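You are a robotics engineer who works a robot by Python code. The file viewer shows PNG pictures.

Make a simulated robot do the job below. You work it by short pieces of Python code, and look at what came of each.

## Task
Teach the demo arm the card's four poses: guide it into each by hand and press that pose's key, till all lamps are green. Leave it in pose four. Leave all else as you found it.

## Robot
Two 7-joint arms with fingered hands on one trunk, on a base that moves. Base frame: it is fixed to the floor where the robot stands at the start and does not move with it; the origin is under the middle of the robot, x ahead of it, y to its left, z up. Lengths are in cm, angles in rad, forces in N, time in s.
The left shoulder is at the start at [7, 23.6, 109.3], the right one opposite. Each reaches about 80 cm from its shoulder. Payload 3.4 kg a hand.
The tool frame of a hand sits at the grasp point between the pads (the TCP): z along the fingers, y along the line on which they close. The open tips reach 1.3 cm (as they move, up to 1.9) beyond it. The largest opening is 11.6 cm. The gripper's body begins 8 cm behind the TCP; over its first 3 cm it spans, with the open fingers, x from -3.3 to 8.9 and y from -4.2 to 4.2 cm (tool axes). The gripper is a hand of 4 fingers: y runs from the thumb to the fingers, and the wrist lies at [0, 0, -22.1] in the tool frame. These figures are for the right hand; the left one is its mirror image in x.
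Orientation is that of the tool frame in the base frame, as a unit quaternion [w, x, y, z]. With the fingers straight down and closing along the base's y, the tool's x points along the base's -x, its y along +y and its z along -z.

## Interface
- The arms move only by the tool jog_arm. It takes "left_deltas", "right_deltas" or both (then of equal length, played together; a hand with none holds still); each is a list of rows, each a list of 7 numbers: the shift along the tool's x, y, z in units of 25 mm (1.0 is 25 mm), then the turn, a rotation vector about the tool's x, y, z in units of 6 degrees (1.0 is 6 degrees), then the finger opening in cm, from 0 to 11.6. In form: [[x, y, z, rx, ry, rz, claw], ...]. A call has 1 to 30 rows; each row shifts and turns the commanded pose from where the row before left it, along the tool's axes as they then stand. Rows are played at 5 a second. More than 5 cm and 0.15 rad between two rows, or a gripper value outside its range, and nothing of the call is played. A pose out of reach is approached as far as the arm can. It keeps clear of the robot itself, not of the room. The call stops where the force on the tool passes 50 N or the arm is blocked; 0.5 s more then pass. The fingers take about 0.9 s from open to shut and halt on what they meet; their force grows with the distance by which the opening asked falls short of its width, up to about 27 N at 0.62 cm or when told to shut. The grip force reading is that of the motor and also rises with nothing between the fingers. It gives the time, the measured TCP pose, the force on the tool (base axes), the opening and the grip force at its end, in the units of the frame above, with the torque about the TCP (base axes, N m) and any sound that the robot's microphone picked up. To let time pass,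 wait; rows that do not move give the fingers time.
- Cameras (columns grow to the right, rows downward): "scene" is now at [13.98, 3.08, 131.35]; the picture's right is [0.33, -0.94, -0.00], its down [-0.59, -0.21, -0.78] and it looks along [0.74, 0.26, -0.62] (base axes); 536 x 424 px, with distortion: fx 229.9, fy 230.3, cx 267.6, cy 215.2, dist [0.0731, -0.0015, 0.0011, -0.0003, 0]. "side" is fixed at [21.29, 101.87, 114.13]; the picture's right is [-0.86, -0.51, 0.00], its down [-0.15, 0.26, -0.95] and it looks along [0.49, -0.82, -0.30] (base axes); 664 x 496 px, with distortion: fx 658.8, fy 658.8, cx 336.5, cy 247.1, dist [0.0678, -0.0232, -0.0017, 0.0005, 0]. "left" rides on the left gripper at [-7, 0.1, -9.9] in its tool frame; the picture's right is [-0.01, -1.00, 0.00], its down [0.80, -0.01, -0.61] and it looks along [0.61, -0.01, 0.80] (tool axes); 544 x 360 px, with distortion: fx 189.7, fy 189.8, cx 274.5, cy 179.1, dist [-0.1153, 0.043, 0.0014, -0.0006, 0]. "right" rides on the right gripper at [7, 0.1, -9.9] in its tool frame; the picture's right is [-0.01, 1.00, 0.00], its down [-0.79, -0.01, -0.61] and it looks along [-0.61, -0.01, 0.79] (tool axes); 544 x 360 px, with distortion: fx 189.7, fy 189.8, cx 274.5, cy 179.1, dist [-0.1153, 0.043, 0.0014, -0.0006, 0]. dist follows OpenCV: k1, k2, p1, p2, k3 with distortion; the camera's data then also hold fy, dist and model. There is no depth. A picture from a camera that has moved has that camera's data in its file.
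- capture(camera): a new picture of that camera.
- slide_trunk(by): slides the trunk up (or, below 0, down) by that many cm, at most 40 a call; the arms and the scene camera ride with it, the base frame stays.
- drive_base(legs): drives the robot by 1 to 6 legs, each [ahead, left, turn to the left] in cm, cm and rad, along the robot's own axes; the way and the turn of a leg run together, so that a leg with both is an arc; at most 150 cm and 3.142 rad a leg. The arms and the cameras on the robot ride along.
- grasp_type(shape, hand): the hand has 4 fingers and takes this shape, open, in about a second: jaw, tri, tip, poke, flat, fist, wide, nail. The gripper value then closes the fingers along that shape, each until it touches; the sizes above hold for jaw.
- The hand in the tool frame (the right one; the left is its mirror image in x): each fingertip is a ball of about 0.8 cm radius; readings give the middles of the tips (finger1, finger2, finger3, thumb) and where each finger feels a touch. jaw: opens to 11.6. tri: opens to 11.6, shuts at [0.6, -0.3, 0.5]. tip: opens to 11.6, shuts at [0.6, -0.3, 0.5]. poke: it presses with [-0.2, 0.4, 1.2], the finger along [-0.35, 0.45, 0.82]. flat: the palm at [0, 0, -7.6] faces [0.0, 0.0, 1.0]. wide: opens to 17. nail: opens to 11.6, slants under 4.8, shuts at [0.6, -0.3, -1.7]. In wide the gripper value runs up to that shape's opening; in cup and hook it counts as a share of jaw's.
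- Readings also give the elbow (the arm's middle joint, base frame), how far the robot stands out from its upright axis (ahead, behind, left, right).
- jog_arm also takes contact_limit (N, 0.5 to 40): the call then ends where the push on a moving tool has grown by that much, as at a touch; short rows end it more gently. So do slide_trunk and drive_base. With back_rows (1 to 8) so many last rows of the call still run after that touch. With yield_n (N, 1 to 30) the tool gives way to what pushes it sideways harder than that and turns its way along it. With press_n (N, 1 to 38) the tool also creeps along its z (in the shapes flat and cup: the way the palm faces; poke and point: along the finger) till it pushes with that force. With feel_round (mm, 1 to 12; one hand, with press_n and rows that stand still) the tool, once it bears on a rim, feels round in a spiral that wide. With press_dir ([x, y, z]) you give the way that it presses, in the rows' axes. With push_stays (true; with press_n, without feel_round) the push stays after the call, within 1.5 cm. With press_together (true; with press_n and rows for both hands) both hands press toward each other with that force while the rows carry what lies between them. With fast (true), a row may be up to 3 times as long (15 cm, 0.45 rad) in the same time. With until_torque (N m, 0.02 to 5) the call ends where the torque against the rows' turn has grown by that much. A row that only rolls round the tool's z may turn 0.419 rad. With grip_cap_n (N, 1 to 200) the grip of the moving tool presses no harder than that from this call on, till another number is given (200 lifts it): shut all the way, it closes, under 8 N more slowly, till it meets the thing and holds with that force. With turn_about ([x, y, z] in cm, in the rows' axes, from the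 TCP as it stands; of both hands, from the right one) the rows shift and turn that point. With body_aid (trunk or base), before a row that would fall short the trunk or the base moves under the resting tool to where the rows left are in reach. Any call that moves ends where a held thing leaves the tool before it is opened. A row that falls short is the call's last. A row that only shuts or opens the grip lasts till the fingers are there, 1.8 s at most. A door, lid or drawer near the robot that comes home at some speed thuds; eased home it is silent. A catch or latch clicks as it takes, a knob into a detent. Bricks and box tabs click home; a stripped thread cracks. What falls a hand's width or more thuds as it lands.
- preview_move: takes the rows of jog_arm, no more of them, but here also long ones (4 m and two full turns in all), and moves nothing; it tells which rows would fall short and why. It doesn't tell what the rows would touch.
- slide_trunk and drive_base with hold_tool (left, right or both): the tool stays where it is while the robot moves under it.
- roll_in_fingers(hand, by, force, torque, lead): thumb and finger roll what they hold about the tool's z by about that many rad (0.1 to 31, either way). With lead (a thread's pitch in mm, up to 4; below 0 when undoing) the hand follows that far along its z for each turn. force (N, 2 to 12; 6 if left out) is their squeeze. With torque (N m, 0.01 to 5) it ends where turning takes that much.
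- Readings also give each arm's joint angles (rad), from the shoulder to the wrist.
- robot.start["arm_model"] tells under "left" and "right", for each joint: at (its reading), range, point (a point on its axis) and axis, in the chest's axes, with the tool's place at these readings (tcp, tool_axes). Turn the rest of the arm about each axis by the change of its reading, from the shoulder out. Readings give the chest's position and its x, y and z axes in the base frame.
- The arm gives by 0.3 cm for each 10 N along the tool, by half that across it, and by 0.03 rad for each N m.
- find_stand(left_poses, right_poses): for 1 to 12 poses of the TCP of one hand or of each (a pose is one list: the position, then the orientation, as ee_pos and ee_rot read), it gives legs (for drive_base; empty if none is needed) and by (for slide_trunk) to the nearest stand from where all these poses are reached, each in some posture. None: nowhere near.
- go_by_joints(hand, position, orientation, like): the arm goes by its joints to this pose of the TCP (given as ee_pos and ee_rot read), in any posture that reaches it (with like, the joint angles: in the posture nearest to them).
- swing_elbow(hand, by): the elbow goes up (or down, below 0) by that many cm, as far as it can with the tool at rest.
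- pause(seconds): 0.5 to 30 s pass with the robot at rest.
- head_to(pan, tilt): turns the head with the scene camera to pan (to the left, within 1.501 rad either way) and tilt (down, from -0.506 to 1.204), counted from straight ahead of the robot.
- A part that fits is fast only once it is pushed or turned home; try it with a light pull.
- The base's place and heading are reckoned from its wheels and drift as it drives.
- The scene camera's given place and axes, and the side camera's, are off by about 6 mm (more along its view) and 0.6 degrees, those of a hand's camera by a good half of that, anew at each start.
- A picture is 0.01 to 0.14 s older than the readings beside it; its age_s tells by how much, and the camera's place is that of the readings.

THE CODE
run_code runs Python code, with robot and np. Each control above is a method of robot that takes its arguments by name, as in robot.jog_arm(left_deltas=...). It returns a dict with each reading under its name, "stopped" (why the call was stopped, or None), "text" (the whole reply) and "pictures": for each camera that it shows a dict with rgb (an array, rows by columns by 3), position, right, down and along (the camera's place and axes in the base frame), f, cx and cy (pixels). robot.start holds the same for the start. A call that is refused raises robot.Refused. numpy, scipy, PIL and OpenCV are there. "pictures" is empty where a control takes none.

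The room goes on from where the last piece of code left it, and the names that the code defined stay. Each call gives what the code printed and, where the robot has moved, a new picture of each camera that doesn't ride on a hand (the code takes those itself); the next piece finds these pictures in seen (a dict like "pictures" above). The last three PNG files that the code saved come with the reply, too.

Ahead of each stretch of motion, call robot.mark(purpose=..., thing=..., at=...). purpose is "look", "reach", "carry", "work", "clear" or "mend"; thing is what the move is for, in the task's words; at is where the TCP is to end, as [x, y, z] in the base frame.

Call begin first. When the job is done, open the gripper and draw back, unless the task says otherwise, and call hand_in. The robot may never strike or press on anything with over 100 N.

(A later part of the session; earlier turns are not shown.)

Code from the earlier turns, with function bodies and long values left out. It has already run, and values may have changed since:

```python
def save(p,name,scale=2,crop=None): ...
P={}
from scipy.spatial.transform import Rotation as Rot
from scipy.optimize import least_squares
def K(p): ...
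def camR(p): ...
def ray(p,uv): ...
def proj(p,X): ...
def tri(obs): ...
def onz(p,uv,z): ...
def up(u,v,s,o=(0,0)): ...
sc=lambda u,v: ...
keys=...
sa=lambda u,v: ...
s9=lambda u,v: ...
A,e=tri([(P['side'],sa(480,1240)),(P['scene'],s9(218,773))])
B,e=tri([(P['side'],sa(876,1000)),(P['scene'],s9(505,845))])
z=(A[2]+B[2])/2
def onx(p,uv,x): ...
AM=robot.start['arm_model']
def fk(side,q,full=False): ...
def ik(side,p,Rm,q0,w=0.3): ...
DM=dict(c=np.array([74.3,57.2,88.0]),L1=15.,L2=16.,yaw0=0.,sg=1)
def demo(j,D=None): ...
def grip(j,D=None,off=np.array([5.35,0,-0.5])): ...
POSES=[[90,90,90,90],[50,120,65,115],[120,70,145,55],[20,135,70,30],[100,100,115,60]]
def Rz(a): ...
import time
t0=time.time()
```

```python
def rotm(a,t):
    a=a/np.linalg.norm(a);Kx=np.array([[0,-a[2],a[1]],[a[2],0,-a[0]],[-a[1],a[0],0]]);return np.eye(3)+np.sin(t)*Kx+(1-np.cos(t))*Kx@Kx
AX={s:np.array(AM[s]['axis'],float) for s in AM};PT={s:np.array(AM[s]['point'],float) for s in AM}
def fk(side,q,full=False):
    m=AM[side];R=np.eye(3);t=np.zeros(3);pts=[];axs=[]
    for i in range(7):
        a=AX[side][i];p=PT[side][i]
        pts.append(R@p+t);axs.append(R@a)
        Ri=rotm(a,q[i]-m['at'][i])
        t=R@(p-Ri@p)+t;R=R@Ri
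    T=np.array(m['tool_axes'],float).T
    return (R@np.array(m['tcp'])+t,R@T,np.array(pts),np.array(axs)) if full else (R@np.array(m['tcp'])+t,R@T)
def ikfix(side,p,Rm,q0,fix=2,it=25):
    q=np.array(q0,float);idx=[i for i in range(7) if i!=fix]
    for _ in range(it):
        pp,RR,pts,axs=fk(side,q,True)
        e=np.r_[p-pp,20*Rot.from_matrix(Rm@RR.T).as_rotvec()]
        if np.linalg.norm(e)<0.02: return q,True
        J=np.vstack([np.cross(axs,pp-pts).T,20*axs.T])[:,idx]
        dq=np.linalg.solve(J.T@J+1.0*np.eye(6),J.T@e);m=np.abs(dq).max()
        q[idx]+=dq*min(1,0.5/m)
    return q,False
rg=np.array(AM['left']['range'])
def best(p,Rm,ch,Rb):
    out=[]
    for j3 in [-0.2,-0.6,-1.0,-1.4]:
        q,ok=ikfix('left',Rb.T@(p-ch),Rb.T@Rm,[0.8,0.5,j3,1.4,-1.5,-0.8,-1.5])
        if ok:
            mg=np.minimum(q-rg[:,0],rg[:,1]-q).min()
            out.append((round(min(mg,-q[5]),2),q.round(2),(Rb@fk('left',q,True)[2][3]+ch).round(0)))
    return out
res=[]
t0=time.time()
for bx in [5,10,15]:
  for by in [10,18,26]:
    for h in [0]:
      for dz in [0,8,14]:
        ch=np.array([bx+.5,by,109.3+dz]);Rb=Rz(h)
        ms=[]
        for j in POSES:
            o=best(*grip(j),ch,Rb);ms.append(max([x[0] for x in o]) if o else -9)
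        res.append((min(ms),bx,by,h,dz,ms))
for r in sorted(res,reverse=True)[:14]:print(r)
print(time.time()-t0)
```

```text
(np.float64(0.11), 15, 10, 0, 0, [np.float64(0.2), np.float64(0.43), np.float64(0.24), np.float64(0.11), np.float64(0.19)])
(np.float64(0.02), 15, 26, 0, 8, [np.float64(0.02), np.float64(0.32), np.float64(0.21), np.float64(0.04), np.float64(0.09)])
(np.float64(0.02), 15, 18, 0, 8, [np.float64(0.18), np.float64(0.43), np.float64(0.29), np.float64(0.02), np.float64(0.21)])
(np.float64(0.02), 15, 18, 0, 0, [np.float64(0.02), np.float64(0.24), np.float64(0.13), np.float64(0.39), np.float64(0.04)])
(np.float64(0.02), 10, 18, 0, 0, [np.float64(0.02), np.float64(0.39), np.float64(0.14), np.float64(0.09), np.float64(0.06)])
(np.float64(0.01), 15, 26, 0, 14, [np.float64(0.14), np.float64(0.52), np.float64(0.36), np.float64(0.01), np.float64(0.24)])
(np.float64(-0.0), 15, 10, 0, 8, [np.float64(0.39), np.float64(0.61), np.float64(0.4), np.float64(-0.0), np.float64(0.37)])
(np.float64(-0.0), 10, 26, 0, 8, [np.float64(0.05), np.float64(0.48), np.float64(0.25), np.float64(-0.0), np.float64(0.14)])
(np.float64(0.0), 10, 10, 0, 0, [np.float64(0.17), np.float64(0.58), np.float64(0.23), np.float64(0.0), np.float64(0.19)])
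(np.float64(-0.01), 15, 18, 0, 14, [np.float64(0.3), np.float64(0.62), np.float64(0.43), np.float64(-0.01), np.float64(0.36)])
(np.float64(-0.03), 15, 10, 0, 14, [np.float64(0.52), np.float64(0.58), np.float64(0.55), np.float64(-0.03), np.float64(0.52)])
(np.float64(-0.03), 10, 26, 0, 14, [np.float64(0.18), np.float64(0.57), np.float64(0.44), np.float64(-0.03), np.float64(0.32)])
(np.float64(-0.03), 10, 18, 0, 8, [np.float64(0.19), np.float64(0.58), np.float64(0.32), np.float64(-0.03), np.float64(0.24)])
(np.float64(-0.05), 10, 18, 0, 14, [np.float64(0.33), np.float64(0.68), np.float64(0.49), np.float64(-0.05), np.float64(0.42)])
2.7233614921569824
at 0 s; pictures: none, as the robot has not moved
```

```python
def wrap(q): 
    q=q.copy();q[[4,6]]=(q[[4,6]]+np.pi)%(2*np.pi)-np.pi;return q
def best2(p,Rm,ch,Rb,sgn=1):
    out=[]
    for j3 in [0.2,-0.2,-0.6,-1.0,-1.4]:
        q,ok=ikfix('left',Rb.T@(p-ch),Rb.T@Rm,[0.8,0.5,j3,1.4,-1.5,-0.8,-1.5])
        if ok:
            if q[5]*sgn<0: q[5]*=-1;q[4]+=np.pi;q[6]+=np.pi
            q=wrap(q)
            mg=np.minimum(q-rg[:,0],rg[:,1]-q).min()
            out.append((float(round(min(mg,abs(q[5])),2)),q.round(2),(Rb@fk('left',q,True)[2][3]+ch).round(0)))
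    return out
res=[]
for bx in [0,5,10,15]:
  for by in [0,6,12,18,26]:
    for h in [0,0.3]:
      for dz in [0,8,14]:
        ch=np.array([bx+.5,by,109.3+dz]);Rb=Rz(h)
        ms=[]
        for j in POSES:
            o=best2(*grip(j),ch,Rb);ms.append(max([x[0] for x in o]) if o else -9)
        res.append((min(ms),bx,by,h,dz,ms))
res.sort(reverse=True)
for r in res[:20]:print(r)
_,bx,by,h,dz,_=res[0]
for j in POSES:
    print(j)
    for o in best2(*grip(j),np.array([bx+.5,by,109.3+dz]),Rz(h)):print('   ',o)
```

```text
(0.45, 15, 26, 0, 14, [0.68, 0.52, 0.69, 0.45, 0.77])
(0.38, 5, 26, 0, 8, [0.51, 0.42, 0.52, 0.38, 0.66])
(0.36, 15, 18, 0, 14, [0.65, 0.62, 0.76, 0.36, 0.91])
(0.33, 15, 18, 0, 8, [0.47, 0.43, 0.83, 0.33, 0.73])
(0.32, 15, 26, 0, 8, [0.53, 0.32, 0.69, 0.41, 0.77])
(0.32, 10, 26, 0, 14, [0.66, 0.57, 0.54, 0.32, 0.68])
(0.3, 15, 12, 0, 14, [0.67, 0.74, 0.86, 0.3, 0.87])
(0.3, 10, 18, 0.3, 8, [0.44, 0.4, 0.35, 0.3, 0.59])
(0.28, 5, 18, 0, 8, [0.42, 0.53, 0.69, 0.28, 0.76])
(0.27, 15, 26, 0.3, 8, [0.5, 0.27, 0.43, 0.32, 0.55])
(0.27, 10, 26, 0, 8, [0.51, 0.48, 0.69, 0.27, 0.76])
(0.26, 15, 12, 0, 8, [0.51, 0.56, 0.78, 0.26, 0.71])
(0.25, 15, 18, 0.3, 8, [0.43, 0.41, 0.55, 0.25, 0.66])
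(0.24, 10, 18, 0, 14, [0.66, 0.68, 0.74, 0.24, 0.83])
(0.24, 0, 6, 0, 0, [0.28, 0.69, 0.58, 0.24, 0.5])
(0.23, 15, 26, 0.3, 0, [0.23, 0.29, 0.45, 0.46, 0.52])
(0.23, 10, 26, 0, 0, [0.23, 0.29, 0.6, 0.26, 0.64])
(0.23, 10, 12, 0.3, 8, [0.46, 0.55, 0.46, 0.23, 0.7])
(0.22, 10, 26, 0.3, 0, [0.22, 0.22, 0.36, 0.58, 0.42])
(0.22, 0, 26, 0, 0, [0.22, 0.23, 0.47, 0.62, 0.57])
[90, 90, 90, 90]
    (-0.24, array([-0.12, -0.64,  0.2 ,  1.82, -2.07,  0.31,  3.04]), array([ 22.,  34., 101.]))
    (0.23, array([-0.12, -0.08, -0.2 ,  1.82,  2.16,  0.23, -0.71]), array([22., 47., 96.]))
    (0.65, array([ 0.08,  0.4 , -0.6 ,  1.82,  2.06,  0.65, -0.14]), array([27., 59., 98.]))
    (0.68, array([ 0.38,  0.65, -1.  ,  1.82,  2.18,  0.93,  0.1 ]), array([ 32.,  64., 102.]))
    (0.56, array([ 0.71,  0.75, -1.4 ,  1.82,  2.3 ,  1.12,  0.28]), array([ 37.,  66., 107.]))
[50, 120, 65, 115]
    (0.36, array([-0.42, -0.  ,  0.2 ,  2.  , -1.51,  0.88,  2.65]), array([14., 50., 97.]))
    (0.32, array([-0.42,  0.69, -0.2 ,  2.  , -0.5 ,  0.32,  2.05]), array([ 16.,  67., 103.]))
    (0.38, array([-0.18,  1.05, -0.6 ,  2.  ,  0.77,  0.38,  0.99]), array([ 22.,  73., 108.]))
    (0.52, array([ 0.14,  1.19, -1.  ,  2.  ,  1.12,  0.53,  0.75]), array([ 25.,  74., 111.]))
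    (0.52, array([ 0.49,  1.24, -1.4 ,  2.  ,  1.28,  0.64,  0.67]), array([ 28.,  74., 113.]))
[120, 70, 145, 55]
    (0.03, array([ 0.21, -0.37,  0.2 ,  1.1 ,  0.69,  0.59,  0.54]), array([30., 40., 99.]))
    (0.29, array([ 0.21, -0.11, -0.2 ,  1.1 ,  1.26,  0.79,  0.34]), array([31., 46., 97.]))
    (0.53, array([ 0.31,  0.12, -0.6 ,  1.1 ,  1.69,  1.02,  0.31]), array([33., 51., 98.]))
    (0.69, array([ 0.49,  0.29, -1.  ,  1.1 ,  2.04,  1.23,  0.38]), array([ 36.,  55., 100.]))
    (0.51, array([ 0.7 ,  0.37, -1.4 ,  1.1 ,  2.35,  1.38,  0.5 ]), array([ 40.,  57., 103.]))
[20, 135, 70, 30]
    (-0.58, array([-1.73,  2.23,  0.2 ,  1.59,  1.01,  1.44,  2.12]), array([ 39.,  71., 118.]))
    (-0.06, array([-0.49,  0.91, -0.2 ,  1.59, -0.43,  1.16,  3.06]), array([ 17.,  71., 107.]))
    (0.2, array([-0.29,  1.15, -0.6 ,  1.59, -0.07,  1.1 ,  2.81]), array([ 21.,  74., 111.]))
    (0.34, array([-0.  ,  1.25, -1.  ,  1.59,  0.14,  1.1 ,  2.66]), array([ 24.,  75., 112.]))
    (0.45, array([ 0.32,  1.29, -1.4 ,  1.59,  0.29,  1.12,  2.56]), array([ 26.,  75., 114.]))
[100, 100, 115, 60]
    (-0.06, array([ 0.04, -0.47,  0.2 ,  1.32, -0.08,  0.29,  1.1 ]), array([26., 38., 99.]))
    (0.27, array([ 0.04, -0.14, -0.2 ,  1.32,  1.05,  0.44,  0.34]), array([26., 45., 96.]))
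    (0.57, array([ 0.17,  0.17, -0.6 ,  1.32,  1.59,  0.73,  0.21]), array([29., 53., 97.]))
    (0.77, array([ 0.38,  0.37, -1.  ,  1.32,  1.91,  0.98,  0.27]), array([33., 57., 99.]))
    (0.69, array([ 0.63,  0.46, -1.4 ,  1.32,  2.17,  1.18,  0.38]), array([ 38.,  59., 103.]))
at 0 s; pictures: none, as the robot has not moved
```

```python
def best2(p,Rm,ch,Rb,sgn=1):
    out=[]
    for j3 in [-0.2,-0.6,-1.0,-1.4,-1.8]:
        q,ok=ikfix('left',Rb.T@(p-ch),Rb.T@Rm,[0.8,0.5,j3,1.4,-1.5,-0.8,-1.5])
        if ok:
            if q[5]*sgn<0: q[5]*=-1;q[4]+=np.pi;q[6]+=np.pi
            q=wrap(q)
            mg=np.minimum(q-rg[:,0],rg[:,1]-q).min()
            out.append((float(round(min(mg,abs(q[5])),2)),q.round(2),(Rb@fk('left',q,True)[2][3]+ch).round(0)))
    return out
for sgn in [-1,1]:
  res=[]
  for bx in [12,16,20]:
    for by in [14,20,26,32]:
      for dz in [12,18,24]:
        h=0
        ch=np.array([bx+.5,by,109.3+dz]);Rb=Rz(h)
        ms=[]
        for j in POSES:
            o=best2(*grip(j),ch,Rb,sgn);ms.append(max([x[0] for x in o]) if o else -9)
        res.append((min(ms),bx,by,h,dz,ms))
  res.sort(reverse=True)
  for r in res[:8]:print(sgn,r)
def q2R(q): return Rot.from_quat([q[1],q[2],q[3],q[0]]).as_matrix()
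def R2q(R): 
    q=Rot.from_matrix(R).as_quat();return [float(q[3]),float(q[0]),float(q[1]),float(q[2])]
def pose(r,s): return np.array(r[s+'_ee_pos'],float),q2R(r[s+'_ee_rot'])
def rows(p,R,path,g):
    out=[]
    for i,(pn,Rn) in enumerate(path):
        gi=g[i] if hasattr(g,'__len__') else g
        out.append([float(x) for x in np.r_[R.T@(pn-p)/2.5,Rot.from_matrix(R.T@Rn).as_rotvec()/np.radians(6),gi]]);p,R=pn,Rn
    return out
p,R=pose(robot.start,'left')
sh=np.array([16,22,18.])
path=[(grip(j)[0]-sh,grip(j)[1]) for j in POSES]
r=robot.preview_move(left_deltas=rows(p,R,path,5));print(r['text'])
```

```text
-1 (0.4, 20, 26, 0, 24, [0.47, 0.6, 0.54, 0.4, 0.62])
-1 (0.37, 12, 26, 0, 18, [0.42, 0.65, 0.5, 0.37, 0.54])
-1 (0.36, 20, 20, 0, 24, [0.56, 0.71, 0.7, 0.36, 0.68])
-1 (0.33, 12, 14, 0, 18, [0.63, 0.72, 0.68, 0.33, 0.7])
-1 (0.31, 16, 32, 0, 18, [0.31, 0.44, 0.48, 0.43, 0.44])
-1 (0.31, 12, 20, 0, 18, [0.51, 0.77, 0.65, 0.31, 0.61])
-1 (0.28, 16, 26, 0, 18, [0.38, 0.58, 0.56, 0.28, 0.48])
-1 (0.27, 20, 32, 0, 18, [0.27, 0.42, 0.4, 0.36, 0.39])
1 (0.6, 20, 20, 0, 18, [0.63, 0.62, 0.78, 0.6, 0.93])
1 (0.59, 16, 26, 0, 18, [0.79, 0.64, 0.61, 0.59, 0.78])
1 (0.55, 20, 26, 0, 18, [0.66, 0.55, 0.7, 0.68, 0.77])
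1 (0.54, 20, 26, 0, 24, [0.9, 0.8, 0.54, 0.66, 0.68])
1 (0.52, 20, 32, 0, 18, [0.75, 0.52, 0.53, 0.76, 0.68])
1 (0.51, 16, 20, 0, 18, [0.75, 0.7, 0.76, 0.51, 0.86])
1 (0.5, 20, 20, 0, 24, [0.86, 0.87, 0.69, 0.5, 0.84])
1 (0.5, 12, 26, 0, 18, [0.81, 0.74, 0.5, 0.5, 0.68])
left hand would fall short: row 1, 2, 3, 4, 5 (row 1: joint 5 at its end (1 is at the shoulder); short by 9.1 cm and 0.593 rad; another posture of the arm reaches the last pose; with body_aid the robot looks for a place from which the rows are in reach)
left fingertips at the last pose, as now bent (base frame): [[59.9, 26.5, 72.8], [59.8, 26.9, 69.1], [62.1, 13.9, 67.9], [62.2, 13.6, 71.7]]
at 0 s; pictures: scene, side
```

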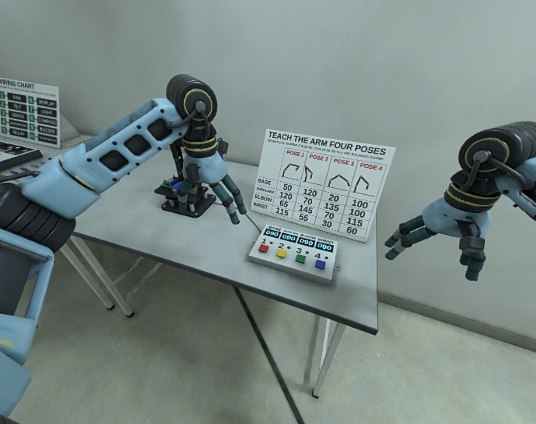

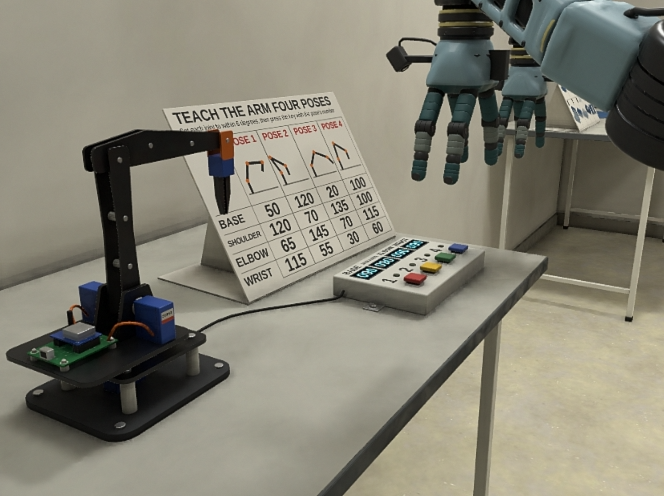

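```python
def solve_pos(p,Rm,ch,j3,Rb=np.eye(3)):
    q,ok=ikfix('left',Rb.T@(p-ch),Rb.T@Rm,[0.8,0.5,j3,1.4,-1.5,-0.8,-1.5])
    if q[5]<0: q[5]*=-1;q[4]+=np.pi;q[6]+=np.pi
    return wrap(q),ok
ch0=np.array(robot.start['chest position'])
for sh in [np.array([16,24,18.]),np.array([14,24,16.])]:
    pg,Rg=grip(POSES[0]);pre=pg-Rg[:,2]*9
    qt,ok=solve_pos(pre,Rg,ch0+sh,-1.1);print(qt.round(2),ok)
    q0=np.array(robot.start['left_joint angles'])
    path=[]
    for t in np.linspace(0,1,9)[1:]:
        pp,RR=fk('left',q0+(qt-q0)*t);path.append((pp+ch0,RR));print((pp+ch0+sh).round(0),RR[:,2].round(2))
    path.append((pg-sh,Rg))
    for a,b in zip(POSES[:-1],POSES[1:]):
        for t in np.linspace(0,1,6)[1:]:
            pp,RR=grip(np.array(a)+(np.array(b)-a)*t);path.append((pp-sh,RR))
    p,R=pose(robot.start,'left')
    for n in [14,19,24,29]:
        try:
            r=robot.preview_move(left_deltas=rows(p,R,path[:n],5));print(n,r['text'])
        except Exception as e: print(n,e)
print(r.keys())
```

```text
[ 0.17  0.82 -1.1   1.99  1.96  1.09  0.28] True
[ 58.  44. 115.] [-0.35 -0.34 -0.87]
[ 50.  37. 116.] [-0.66 -0.57 -0.49]
[ 47.  34. 122.] [-0.77 -0.64  0.06]
[ 48.  34. 127.] [-0.57 -0.56  0.6 ]
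[ 55.  37. 129.] [-0.13 -0.39  0.91]
[ 62.  40. 124.] [ 0.41 -0.18  0.89]
[ 67.  42. 112.] [ 0.84 -0.04  0.54]
[65. 41. 98.] [1. 0. 0.]
14 every row is in reach
left fingertips at the last pose, as now bent (base frame): [[48.1, 20.9, 82.0], [49.3, 22.4, 78.7], [42.0, 13.6, 72.1], [40.8, 12.2, 75.4]]
19 every row is in reach
left fingertips at the last pose, as now bent (base frame): [[59.0, 32.0, 71.6], [59.0, 32.0, 67.8], [65.7, 20.6, 67.8], [65.7, 20.6, 71.6]]
24 every row is in reach
left fingertips at the last pose, as now bent (base frame): [[38.0, 25.7, 67.3], [36.0, 25.0, 64.2], [25.8, 21.3, 71.7], [27.8, 22.0, 74.8]]
29 every row is in reach
left fingertips at the last pose, as now bent (base frame): [[59.9, 24.5, 72.8], [59.8, 24.8, 69.0], [62.1, 11.9, 67.9], [62.2, 11.6, 71.7]]
[ 0.24  0.83 -1.1   2.01  2.05  1.08  0.23] True
[ 56.  44. 113.] [-0.35 -0.34 -0.87]
[ 48.  37. 115.] [-0.66 -0.57 -0.48]
[ 45.  34. 121.] [-0.77 -0.64  0.07]
[ 47.  34. 127.] [-0.57 -0.55  0.61]
[ 53.  37. 129.] [-0.13 -0.36  0.93]
[ 61.  40. 124.] [ 0.41 -0.15  0.9 ]
[ 66.  42. 112.] [ 0.84 -0.01  0.54]
[65. 41. 98.] [1. 0. 0.]
14 every row is in reach
left fingertips at the last pose, as now bent (base frame): [[50.0, 20.9, 84.0], [51.3, 22.4, 80.7], [44.0, 13.6, 74.1], [42.7, 12.2, 77.4]]
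19 every row is in reach
left fingertips at the last pose, as now bent (base frame): [[61.0, 32.0, 73.6], [61.0, 32.0, 69.8], [67.6, 20.6, 69.8], [67.6, 20.6, 73.6]]
24 every row is in reach
left fingertips at the last pose, as now bent (base frame): [[40.0, 25.7, 69.3], [37.9, 25.0, 66.2], [27.8, 21.3, 73.7], [29.8, 22.0, 76.9]]
29 every row is in reach
left fingertips at the last pose, as now bent (base frame): [[61.9, 24.5, 74.8], [61.8, 24.8, 71.1], [64.1, 11.9, 69.9], [64.2, 11.6, 73.7]]
dict_keys(['stopped', 'text', 'every row is in reach', 'left fingertips at the last pose, as now bent (base frame)', 'pictures'])
at 0 s; pictures: scene, side
```

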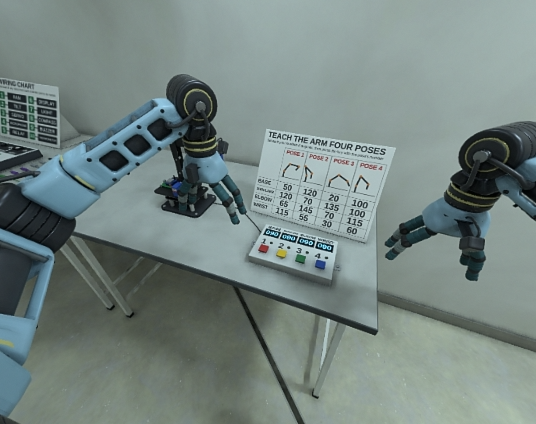

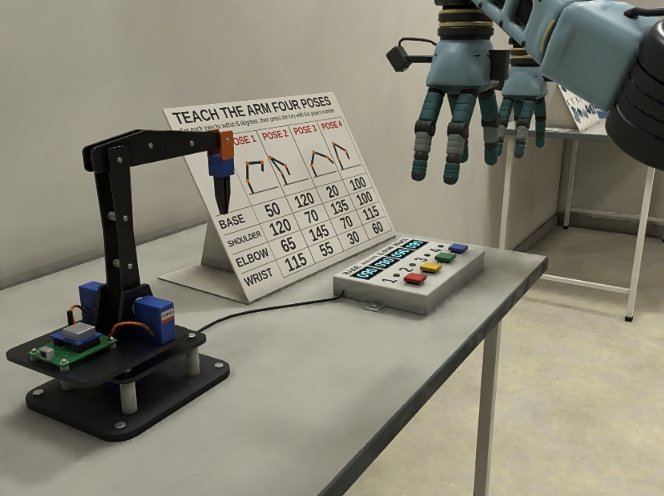

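```python
P0=dict(P)
robot.mark(purpose="reach",thing="demo arm",at=[64.8,41.2,97.6])
r=robot.slide_trunk(by=18);print(r['stopped'])
r=robot.drive_base(legs=[[15,24,0]]);print(r['text'])
```

```text
None
time: 5.0
left_ee_pos: [63.54, 53.12, 118.51]
left_ee_rot: [-0.001, -0.001, 1.0, -0.001]
left_contact_force: [-0.3, 0.0, 0.9]
left_moment: [-0.01, -0.02, -0.01]
left_grip_width: 11.58
left_grip_force: 0.0
left_shape: jaw
left_fingertips: [[-1.9, 6.63, 0.52], [1.85, 6.57, 0.54], [1.92, -6.64, 0.5], [-1.9, -6.63, 0.52]]
left_joint angles: [1.539, 0.934, -1.105, 1.614, -1.571, 2.011, -0.894]
left_elbow: [39.88, 68.12, 128.17]
right_ee_pos: [69.23, 7.62, 114.18]
right_ee_rot: [-0.002, -0.001, 1.0, -0.001]
right_contact_force: [-0.2, 0.2, 0.2]
right_moment: [-0.03, 0.0, 0.0]
right_grip_width: 11.58
right_grip_force: 0.1
right_shape: jaw
right_fingertips: [[1.97, 6.6, 0.46], [-1.89, 6.59, 0.5], [-1.87, -6.54, 0.5], [1.92, -6.58, 0.48]]
right_joint angles: [1.497, 0.518, -1.159, 1.354, -1.724, 1.922, 2.367]
right_elbow: [46.96, -11.11, 126.66]
trunk travel left (down, up): [-77.9, 16.1]
robot x, y, heading: [14.56, 23.74, 0.002]
stands out: [59.7, 26.3, 51.6, 42.3]
chest position: [15.18, 23.92, 127.18]
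chest axes: [[1.0, 0.0034, -0.004], [-0.0034, 1.0, -0.0016], [0.004, 0.0017, 1.0]]
head pan, tilt: [0.339, 0.668]
at 5 s; pictures: scene, side
```

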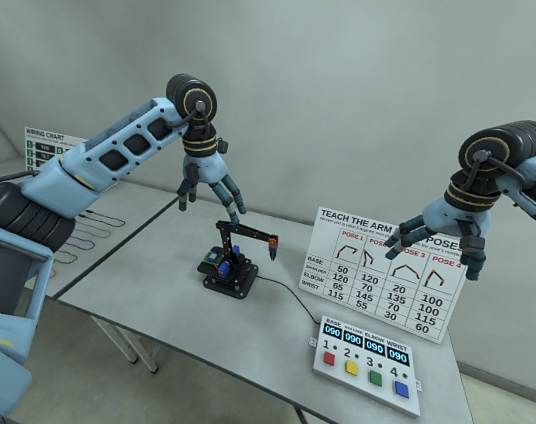

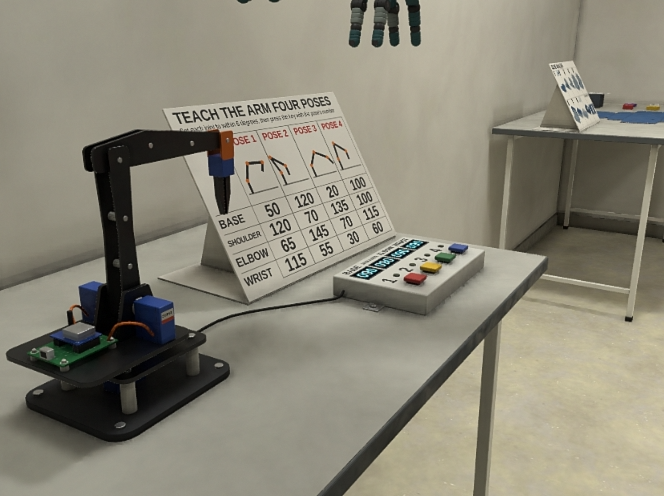

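```python
last=r
def cap(cs=('scene','side','left','right')):
    return {c:robot.capture(camera=c)['pictures'][c] for c in cs}
P1=cap()
save(P1['scene'],'a.png',10,(190,210,290,305))
save(P1['scene'],'b.png',6,(290,200,470,424))
save(P1['right'],'c.png',2.5)
print({k:v for k,v in P1['scene'].items() if k!='rgb'})
```

```text
{'position': array([ 28.81,  26.94, 149.23]), 'right': array([ 3.355e-01, -9.420e-01,  2.000e-04]), 'down': array([-0.5876, -0.2095, -0.7815]), 'along': array([ 0.7363,  0.2621, -0.6238]), 'f': 229.9, 'cx': 267.6, 'cy': 215.2, 'fy': 230.3, 'dist': array([ 0.0731, -0.0015,  0.0011, -0.0003,  0.    ]), 'model': 'radial', 'age_s': 0.051}
at 5 s; pictures: a.png, b.png, c.png
```

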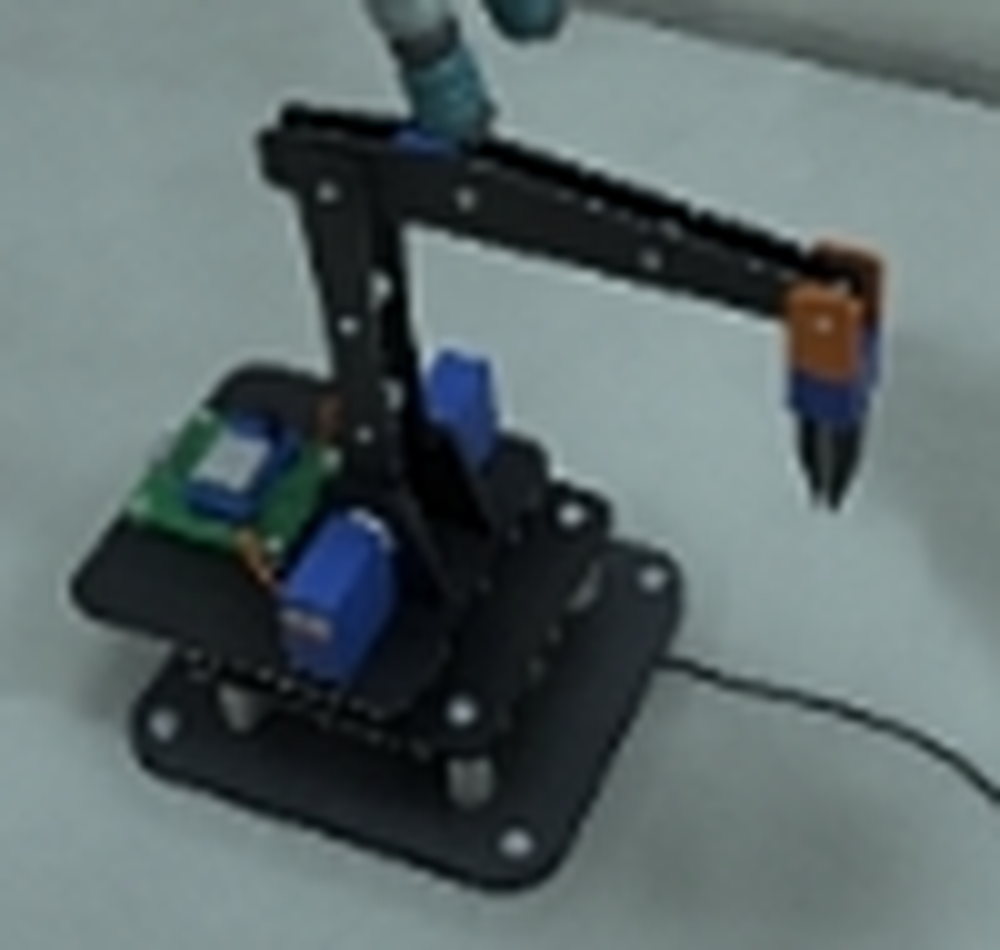

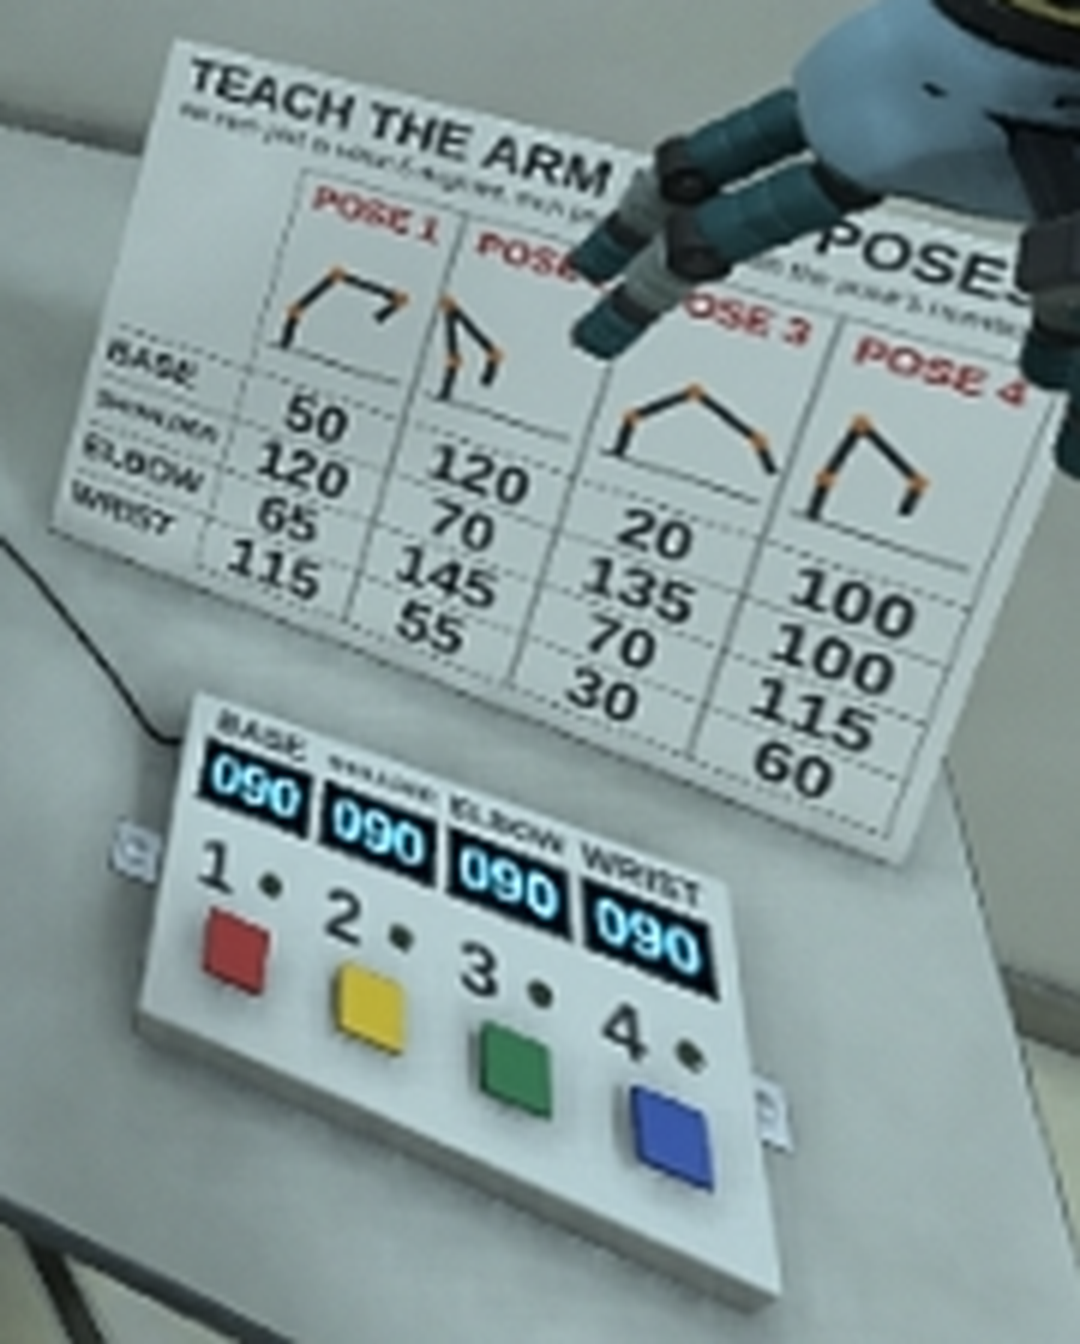

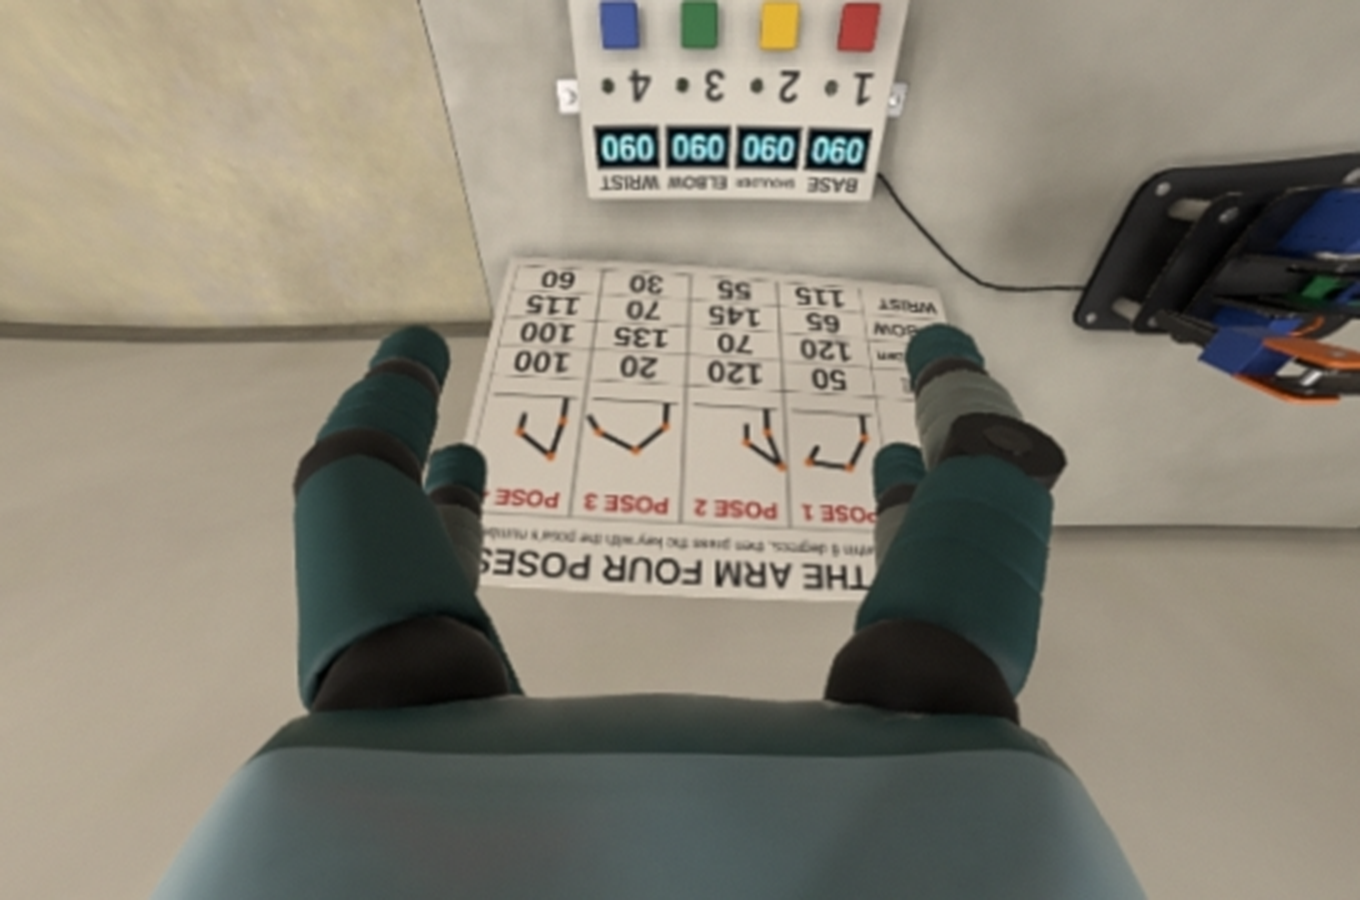

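```python
s10=lambda u,v:up(u,v,10,(190,210))
s6=lambda u,v:up(u,v,6,(290,200))
r25=lambda u,v:up(u,v,2.5)
S=P0['side']
OBS={
'wrist':[(S,sa(910,101)),(P1['scene'],s10(824,323)),(P1['right'],r25(1338,354))],
'elbow':[(S,sa(479,179)),(P1['scene'],s10(326,191))],
'u1':[(S,sa(502,412)),(P1['scene'],s10(348,324)),(P0['scene'],s9(325,356))],
'u2':[(S,sa(520,604)),(P1['scene'],s10(364,433))],
'f1':[(S,sa(602,121)),(P1['scene'],s10(466,197))],
'f2':[(S,sa(768,113)),(P1['scene'],s10(651,260))],
'A':[(S,sa(480,1240)),(P1['scene'],s10(161,723)),(P0['scene'],s9(218,773))],
'B':[(S,sa(876,1000)),(P1['scene'],s10(516,843)),(P0['scene'],s9(505,845)),(P1['right'],r25(1163,188))],
'C':[(P1['scene'],s10(652,578)),(P0['scene'],s9(657,690)),(P1['right'],r25(1089,318))],
'B2':[(S,sa(766,881)),(P1['scene'],s10(462,710)),(P1['right'],r25(1230,215))],
'C2':[(P1['scene'],s10(570,514)),(P0['scene'],s9(574,615)),(P1['right'],r25(1153,322))],
'tip':[(S,sa(897,396)),(P1['scene'],s10(827,508))],
'servo_top_front':[(S,sa(692,750)),(P1['scene'],s10(328,606))],
'servo_bot_front':[(S,sa(702,893)),(P1['scene'],s10(338,681))],
'red':[(P1['scene'],s6(237,948)),(P1['right'],r25(859,26))]+keys['red'],
'yel':[(P1['scene'],s6(371,1006)),(P1['right'],r25(779,25))]+keys['yel'],
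'grn':[(P1['scene'],s6(517,1067)),(P1['right'],r25(699,24))]+keys['grn'],
'blu':[(P1['scene'],s6(673,1136)),(P1['right'],r25(619,24))]+keys['blu'],
}
for k,o in OBS.items():
    X,e=tri(o);print(k,X.round(2),np.array(e).tolist())
for uv in [(400,712),(440,680),(545,470),(72,590)]: print('turntable',onz(P1['scene'],s10(*uv),84.3).round(1))
for uv in [(520,207),(700,175),(830,150)]: print('forearm underside',onx(S,sa(*uv),73.4).round(1))
save(P1['right'],'c.png',10,(440,70,544,180))
```

```text
wrist [ 72.64  41.17 102.78] [[0.7, 1.4], [0.2, 0.2], [2.7, 1.3]]
elbow [ 72.92  57.15 102.88] [[0.4, 0.4], [-0.0, -0.2]]
u1 [73.12 57.11 96.97] [[-0.4, 0.0], [0.4, 0.1], [-0.4, -0.1]]
u2 [73.01 57.25 91.93] [[-0.5, -0.4], [0.0, 0.2]]
f1 [ 73.3   52.63 103.69] [[0.5, 0.5], [-0.0, -0.2]]
f2 [ 73.12  46.7  103.19] [[0.4, 0.4], [-0.0, -0.2]]
A [68.49 64.4  78.77] [[-2.7, -2.2], [0.3, 0.5], [-0.3, 0.4]]
B [67.96 50.27 78.93] [[-0.3, -1.4], [0.4, 1.3], [-0.6, 0.5], [0.2, 2.2]]
C [79.82 50.01 79.08] [[0.6, 0.9], [-0.3, 0.4], [1.2, 1.6]]
B2 [69.44 52.78 83.19] [[-0.2, -0.6], [-0.1, 1.2], [0.3, 1.6]]
C2 [78.48 52.58 83.28] [[0.5, 0.8], [-0.3, 0.3], [1.1, 1.5]]
tip [73.66 41.37 93.85] [[0.2, 0.2], [-0.0, -0.1]]
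servo_top_front [68.33 56.45 88.68] [[-2.0, -1.5], [0.1, 0.8]]
servo_bot_front [68.28 56.57 84.75] [[-2.3, -1.5], [0.0, 0.9]]
red [57.61 19.87 81.84] [[1.6, 2.0], [0.4, 2.4], [-0.0, 0.5], [-1.7, 0.6], [-1.1, 2.9], [3.4, 1.7]]
yel [57.55 14.35 81.85] [[2.0, 1.7], [1.0, 2.0], [0.0, 0.4], [-1.4, 0.3], [-2.3, 3.7], [1.3, 1.7]]
grn [57.53  8.75 81.8 ] [[2.3, 1.9], [1.0, 2.2], [-0.0, 0.1], [-1.5, 0.6], [-3.7, 5.5], [1.1, 2.0]]
blu [57.45  3.2  81.83] [[2.8, 1.7], [1.2, 2.0], [0.3, -0.1], [-1.6, 0.9], [-7.2, 7.5], [1.4, 1.8]]
turntable [68.5 54.4 84.3]
turntable [70.  53.8 84.3]
turntable [79.6 54.2 84.3]
turntable [69.2 67.5 84.3]
forearm underside [ 73.4  55.6 101.9]
forearm underside [ 73.4  49.3 101.8]
forearm underside [ 73.4  44.  101.8]
at 5 s; pictures: c.png
```

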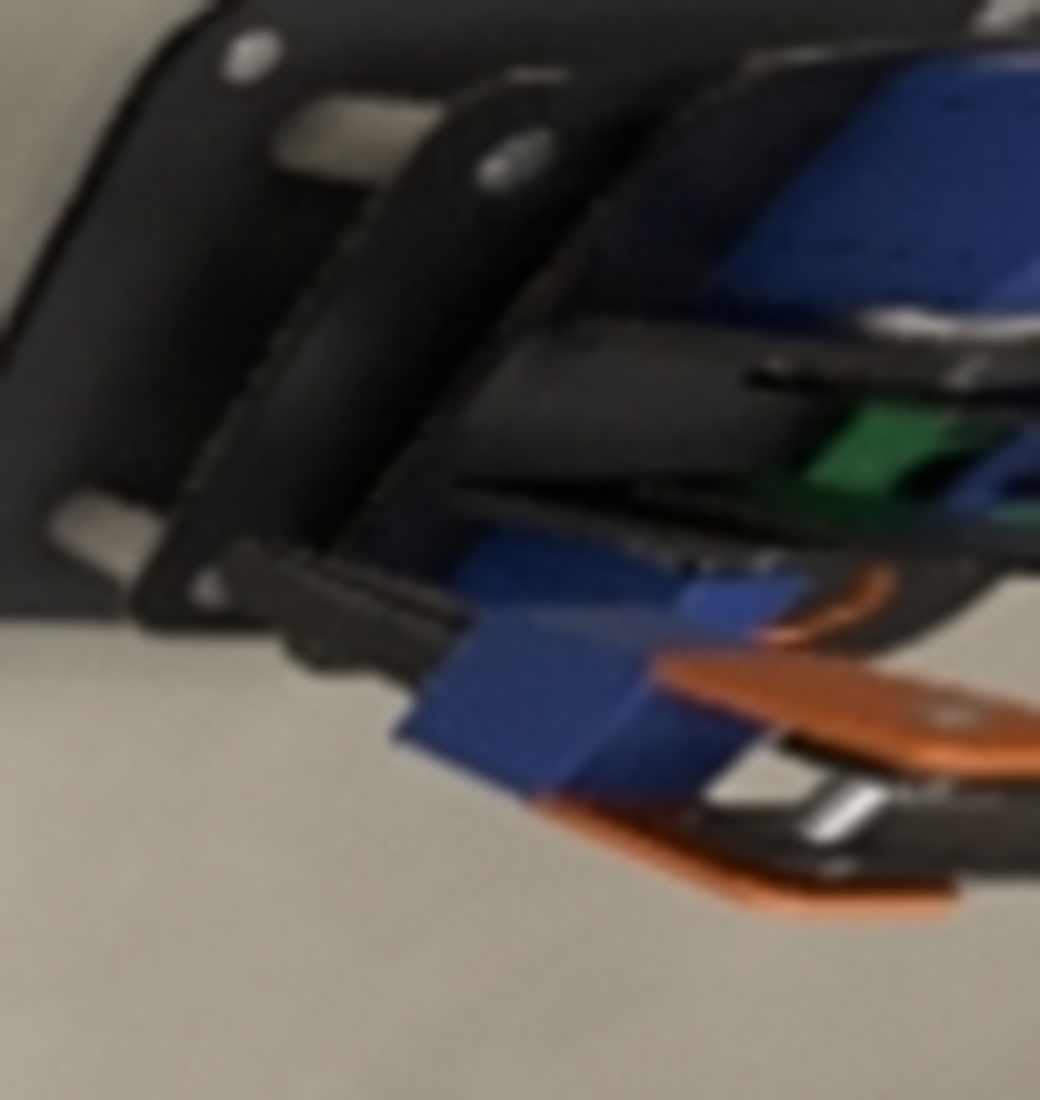

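```python
DM['c']=np.array([74.05,57.2,87.9])
robot.mark(purpose="reach",thing="pose 1 key",at=[57.6,19.5,92])
r=robot.grasp_type(shape="poke",hand="right");last=r
print(r['right_fingertips'],r['right_grip_width'],r['right_ee_pos'],r['right_ee_rot'])
p=robot.capture(camera='right')['pictures']['right'];save(p,'c.png',2)
ss=lambda x:(lambda y:y*y*(3-2*y))(np.clip(x,0,1))
def Ry(a): return Rot.from_euler('y',a).as_matrix()
Rdown=np.diag([-1.,1,-1])
pL,RL=pose(last,'left');ch=np.array(last['chest position'])
pre=np.array([64.5,41.2,97.6])
def transit(azm,N=26):
    path=[]
    for t in np.linspace(0,1,N+1)[1:]:
        az=-np.radians(azm)*(np.sin(np.pi/2*min(t/0.5,1)) if t<0.5 else 1-ss((t-0.5)/0.5))
        e=np.sin(np.pi/2*min(t/0.72,1))*0.5+0.5*ss(t/0.72)
        Rm=Rz(az)@Ry(-np.pi/2*e)@Rdown
        s=ss(t/0.8)*0.5+0.5*t
        pp=pL+(pre-pL)*s+np.array([-2,0,0])*np.sin(np.pi*t)
        path.append((pp,Rm))
    return path
for azm in [65,75,85]:
    path=transit(azm);q=np.array(last['left_joint angles'])
    rw=np.array(rows(pL,RL,path,5.5));print(azm,np.linalg.norm(rw[:,3:6],axis=1).max()*np.radians(6))
    for i,(pp,Rm) in enumerate(path):
        q,ok=ikfix('left',pp-ch,Rm,q)
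        if i%3==1:print('  ',i,q.round(2),ok)
    nxt=[grip(j) for j in POSES[:2]]
    print(robot.preview_move(left_deltas=rows(pL,RL,path+nxt,5.5))['text'])
```

```text
[[1.89, 1.2, -1.89], [-1.94, 1.1, -1.67], [-1.9, -1.2, -1.77], [0.31, 0.3, 0.62]] 0.0 [69.23, 7.45, 114.19] [-0.001, -0.001, 1.0, -0.001]
65 0.16077376409953031
   1 [ 1.49  1.07 -1.1   1.81 -1.58  1.83 -1.13] True
   4 [ 1.36  1.35 -1.1   2.04 -1.51  1.37 -1.52] True
   7 [ 1.1   1.56 -1.1   2.08 -1.19  0.86 -2.13] True
   10 [ 0.82  1.54 -1.1   1.95 -0.54  0.66 -2.98] True
   13 [ 0.61  1.42 -1.1   1.83 -0.02  0.69 -3.6 ] True
   16 [ 0.4   1.34 -1.1   1.88  0.61  0.58 -4.3 ] True
   19 [ 0.26  1.22 -1.1   2.03  1.54  0.63 -5.33] True
   22 [ 0.2   0.99 -1.1   2.05  1.93  0.94 -5.87] True
   25 [ 0.19  0.83 -1.1   1.98  1.97  1.08 -6.  ] True
left hand would fall short: row 12, 21, 27 (row 12: joint 7 at its end (1 is at the shoulder); short by 1.0 cm and 0.07 rad; another posture of the arm reaches the last pose; with body_aid the robot looks for a place from which the rows are in reach)
left fingertips at the last pose, as now bent (base frame): [[63.6, 44.9, 99.9], [64.8, 46.4, 96.6], [57.5, 37.6, 90.0], [56.3, 36.2, 93.3]]
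75 0.17748764878296872
   1 [ 1.49  1.07 -1.1   1.8  -1.58  1.82 -1.17] True
   4 [ 1.36  1.35 -1.1   2.01 -1.46  1.37 -1.65] True
   7 [ 1.12  1.5  -1.1   1.98 -1.07  0.97 -2.34] True
   10 [ 0.87  1.44 -1.1   1.8  -0.55  0.9  -3.04] True
   13 [ 0.68  1.31 -1.1   1.66 -0.2   0.92 -3.47] True
   16 [ 0.46  1.3  -1.1   1.77  0.32  0.69 -4.02] True
   19 [ 0.28  1.24 -1.1   1.99  1.37  0.58 -5.15] True
   22 [ 0.2   1.01 -1.1   2.05  1.92  0.91 -5.85] True
   25 [ 0.19  0.83 -1.1   1.98  1.97  1.08 -6.  ] True
left hand would fall short: row 20, 21, 22, 27 (row 20: joint 7 at its end (1 is at the shoulder); short by 0.2 cm and 0.052 rad; another posture of the arm reaches the last pose; with body_aid the robot looks for a place from which the rows are in reach)
left fingertips at the last pose, as now bent (base frame): [[63.5, 44.9, 99.9], [64.8, 46.4, 96.6], [57.4, 37.6, 90.0], [56.2, 36.1, 93.3]]
85 0.19510125297273093
   1 [ 1.49  1.07 -1.1   1.8  -1.57  1.82 -1.21] True
   4 [ 1.36  1.34 -1.1   1.97 -1.42  1.38 -1.78] True
   7 [ 1.13  1.44 -1.1   1.88 -1.    1.09 -2.51] True
   10 [ 0.93  1.32 -1.1   1.64 -0.59  1.12 -3.09] True
   13 [ 0.76  1.19 -1.1   1.48 -0.32  1.16 -3.41] True
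   16 [ 0.52  1.24 -1.1   1.65  0.1   0.84 -3.82] True
   19 [ 0.3   1.25 -1.1   1.95  1.17  0.56 -4.94] True
   22 [ 0.2   1.02 -1.1   2.05  1.9   0.89 -5.82] True
   25 [ 0.19  0.83 -1.1   1.97  1.97  1.08 -6.  ] True
left hand would fall short: row 20, 21, 22, 23, 27 (row 20: joint 7 at its end (1 is at the shoulder); short by 0.3 cm and 0.07 rad; another posture of the arm reaches the last pose; with body_aid the robot looks for a place from which the rows are in reach)
left fingertips at the last pose, as now bent (base frame): [[63.6, 44.9, 99.9], [64.8, 46.4, 96.6], [57.5, 37.6, 90.0], [56.3, 36.2, 93.3]]
at 7 s; pictures: scene, side, c.png
```

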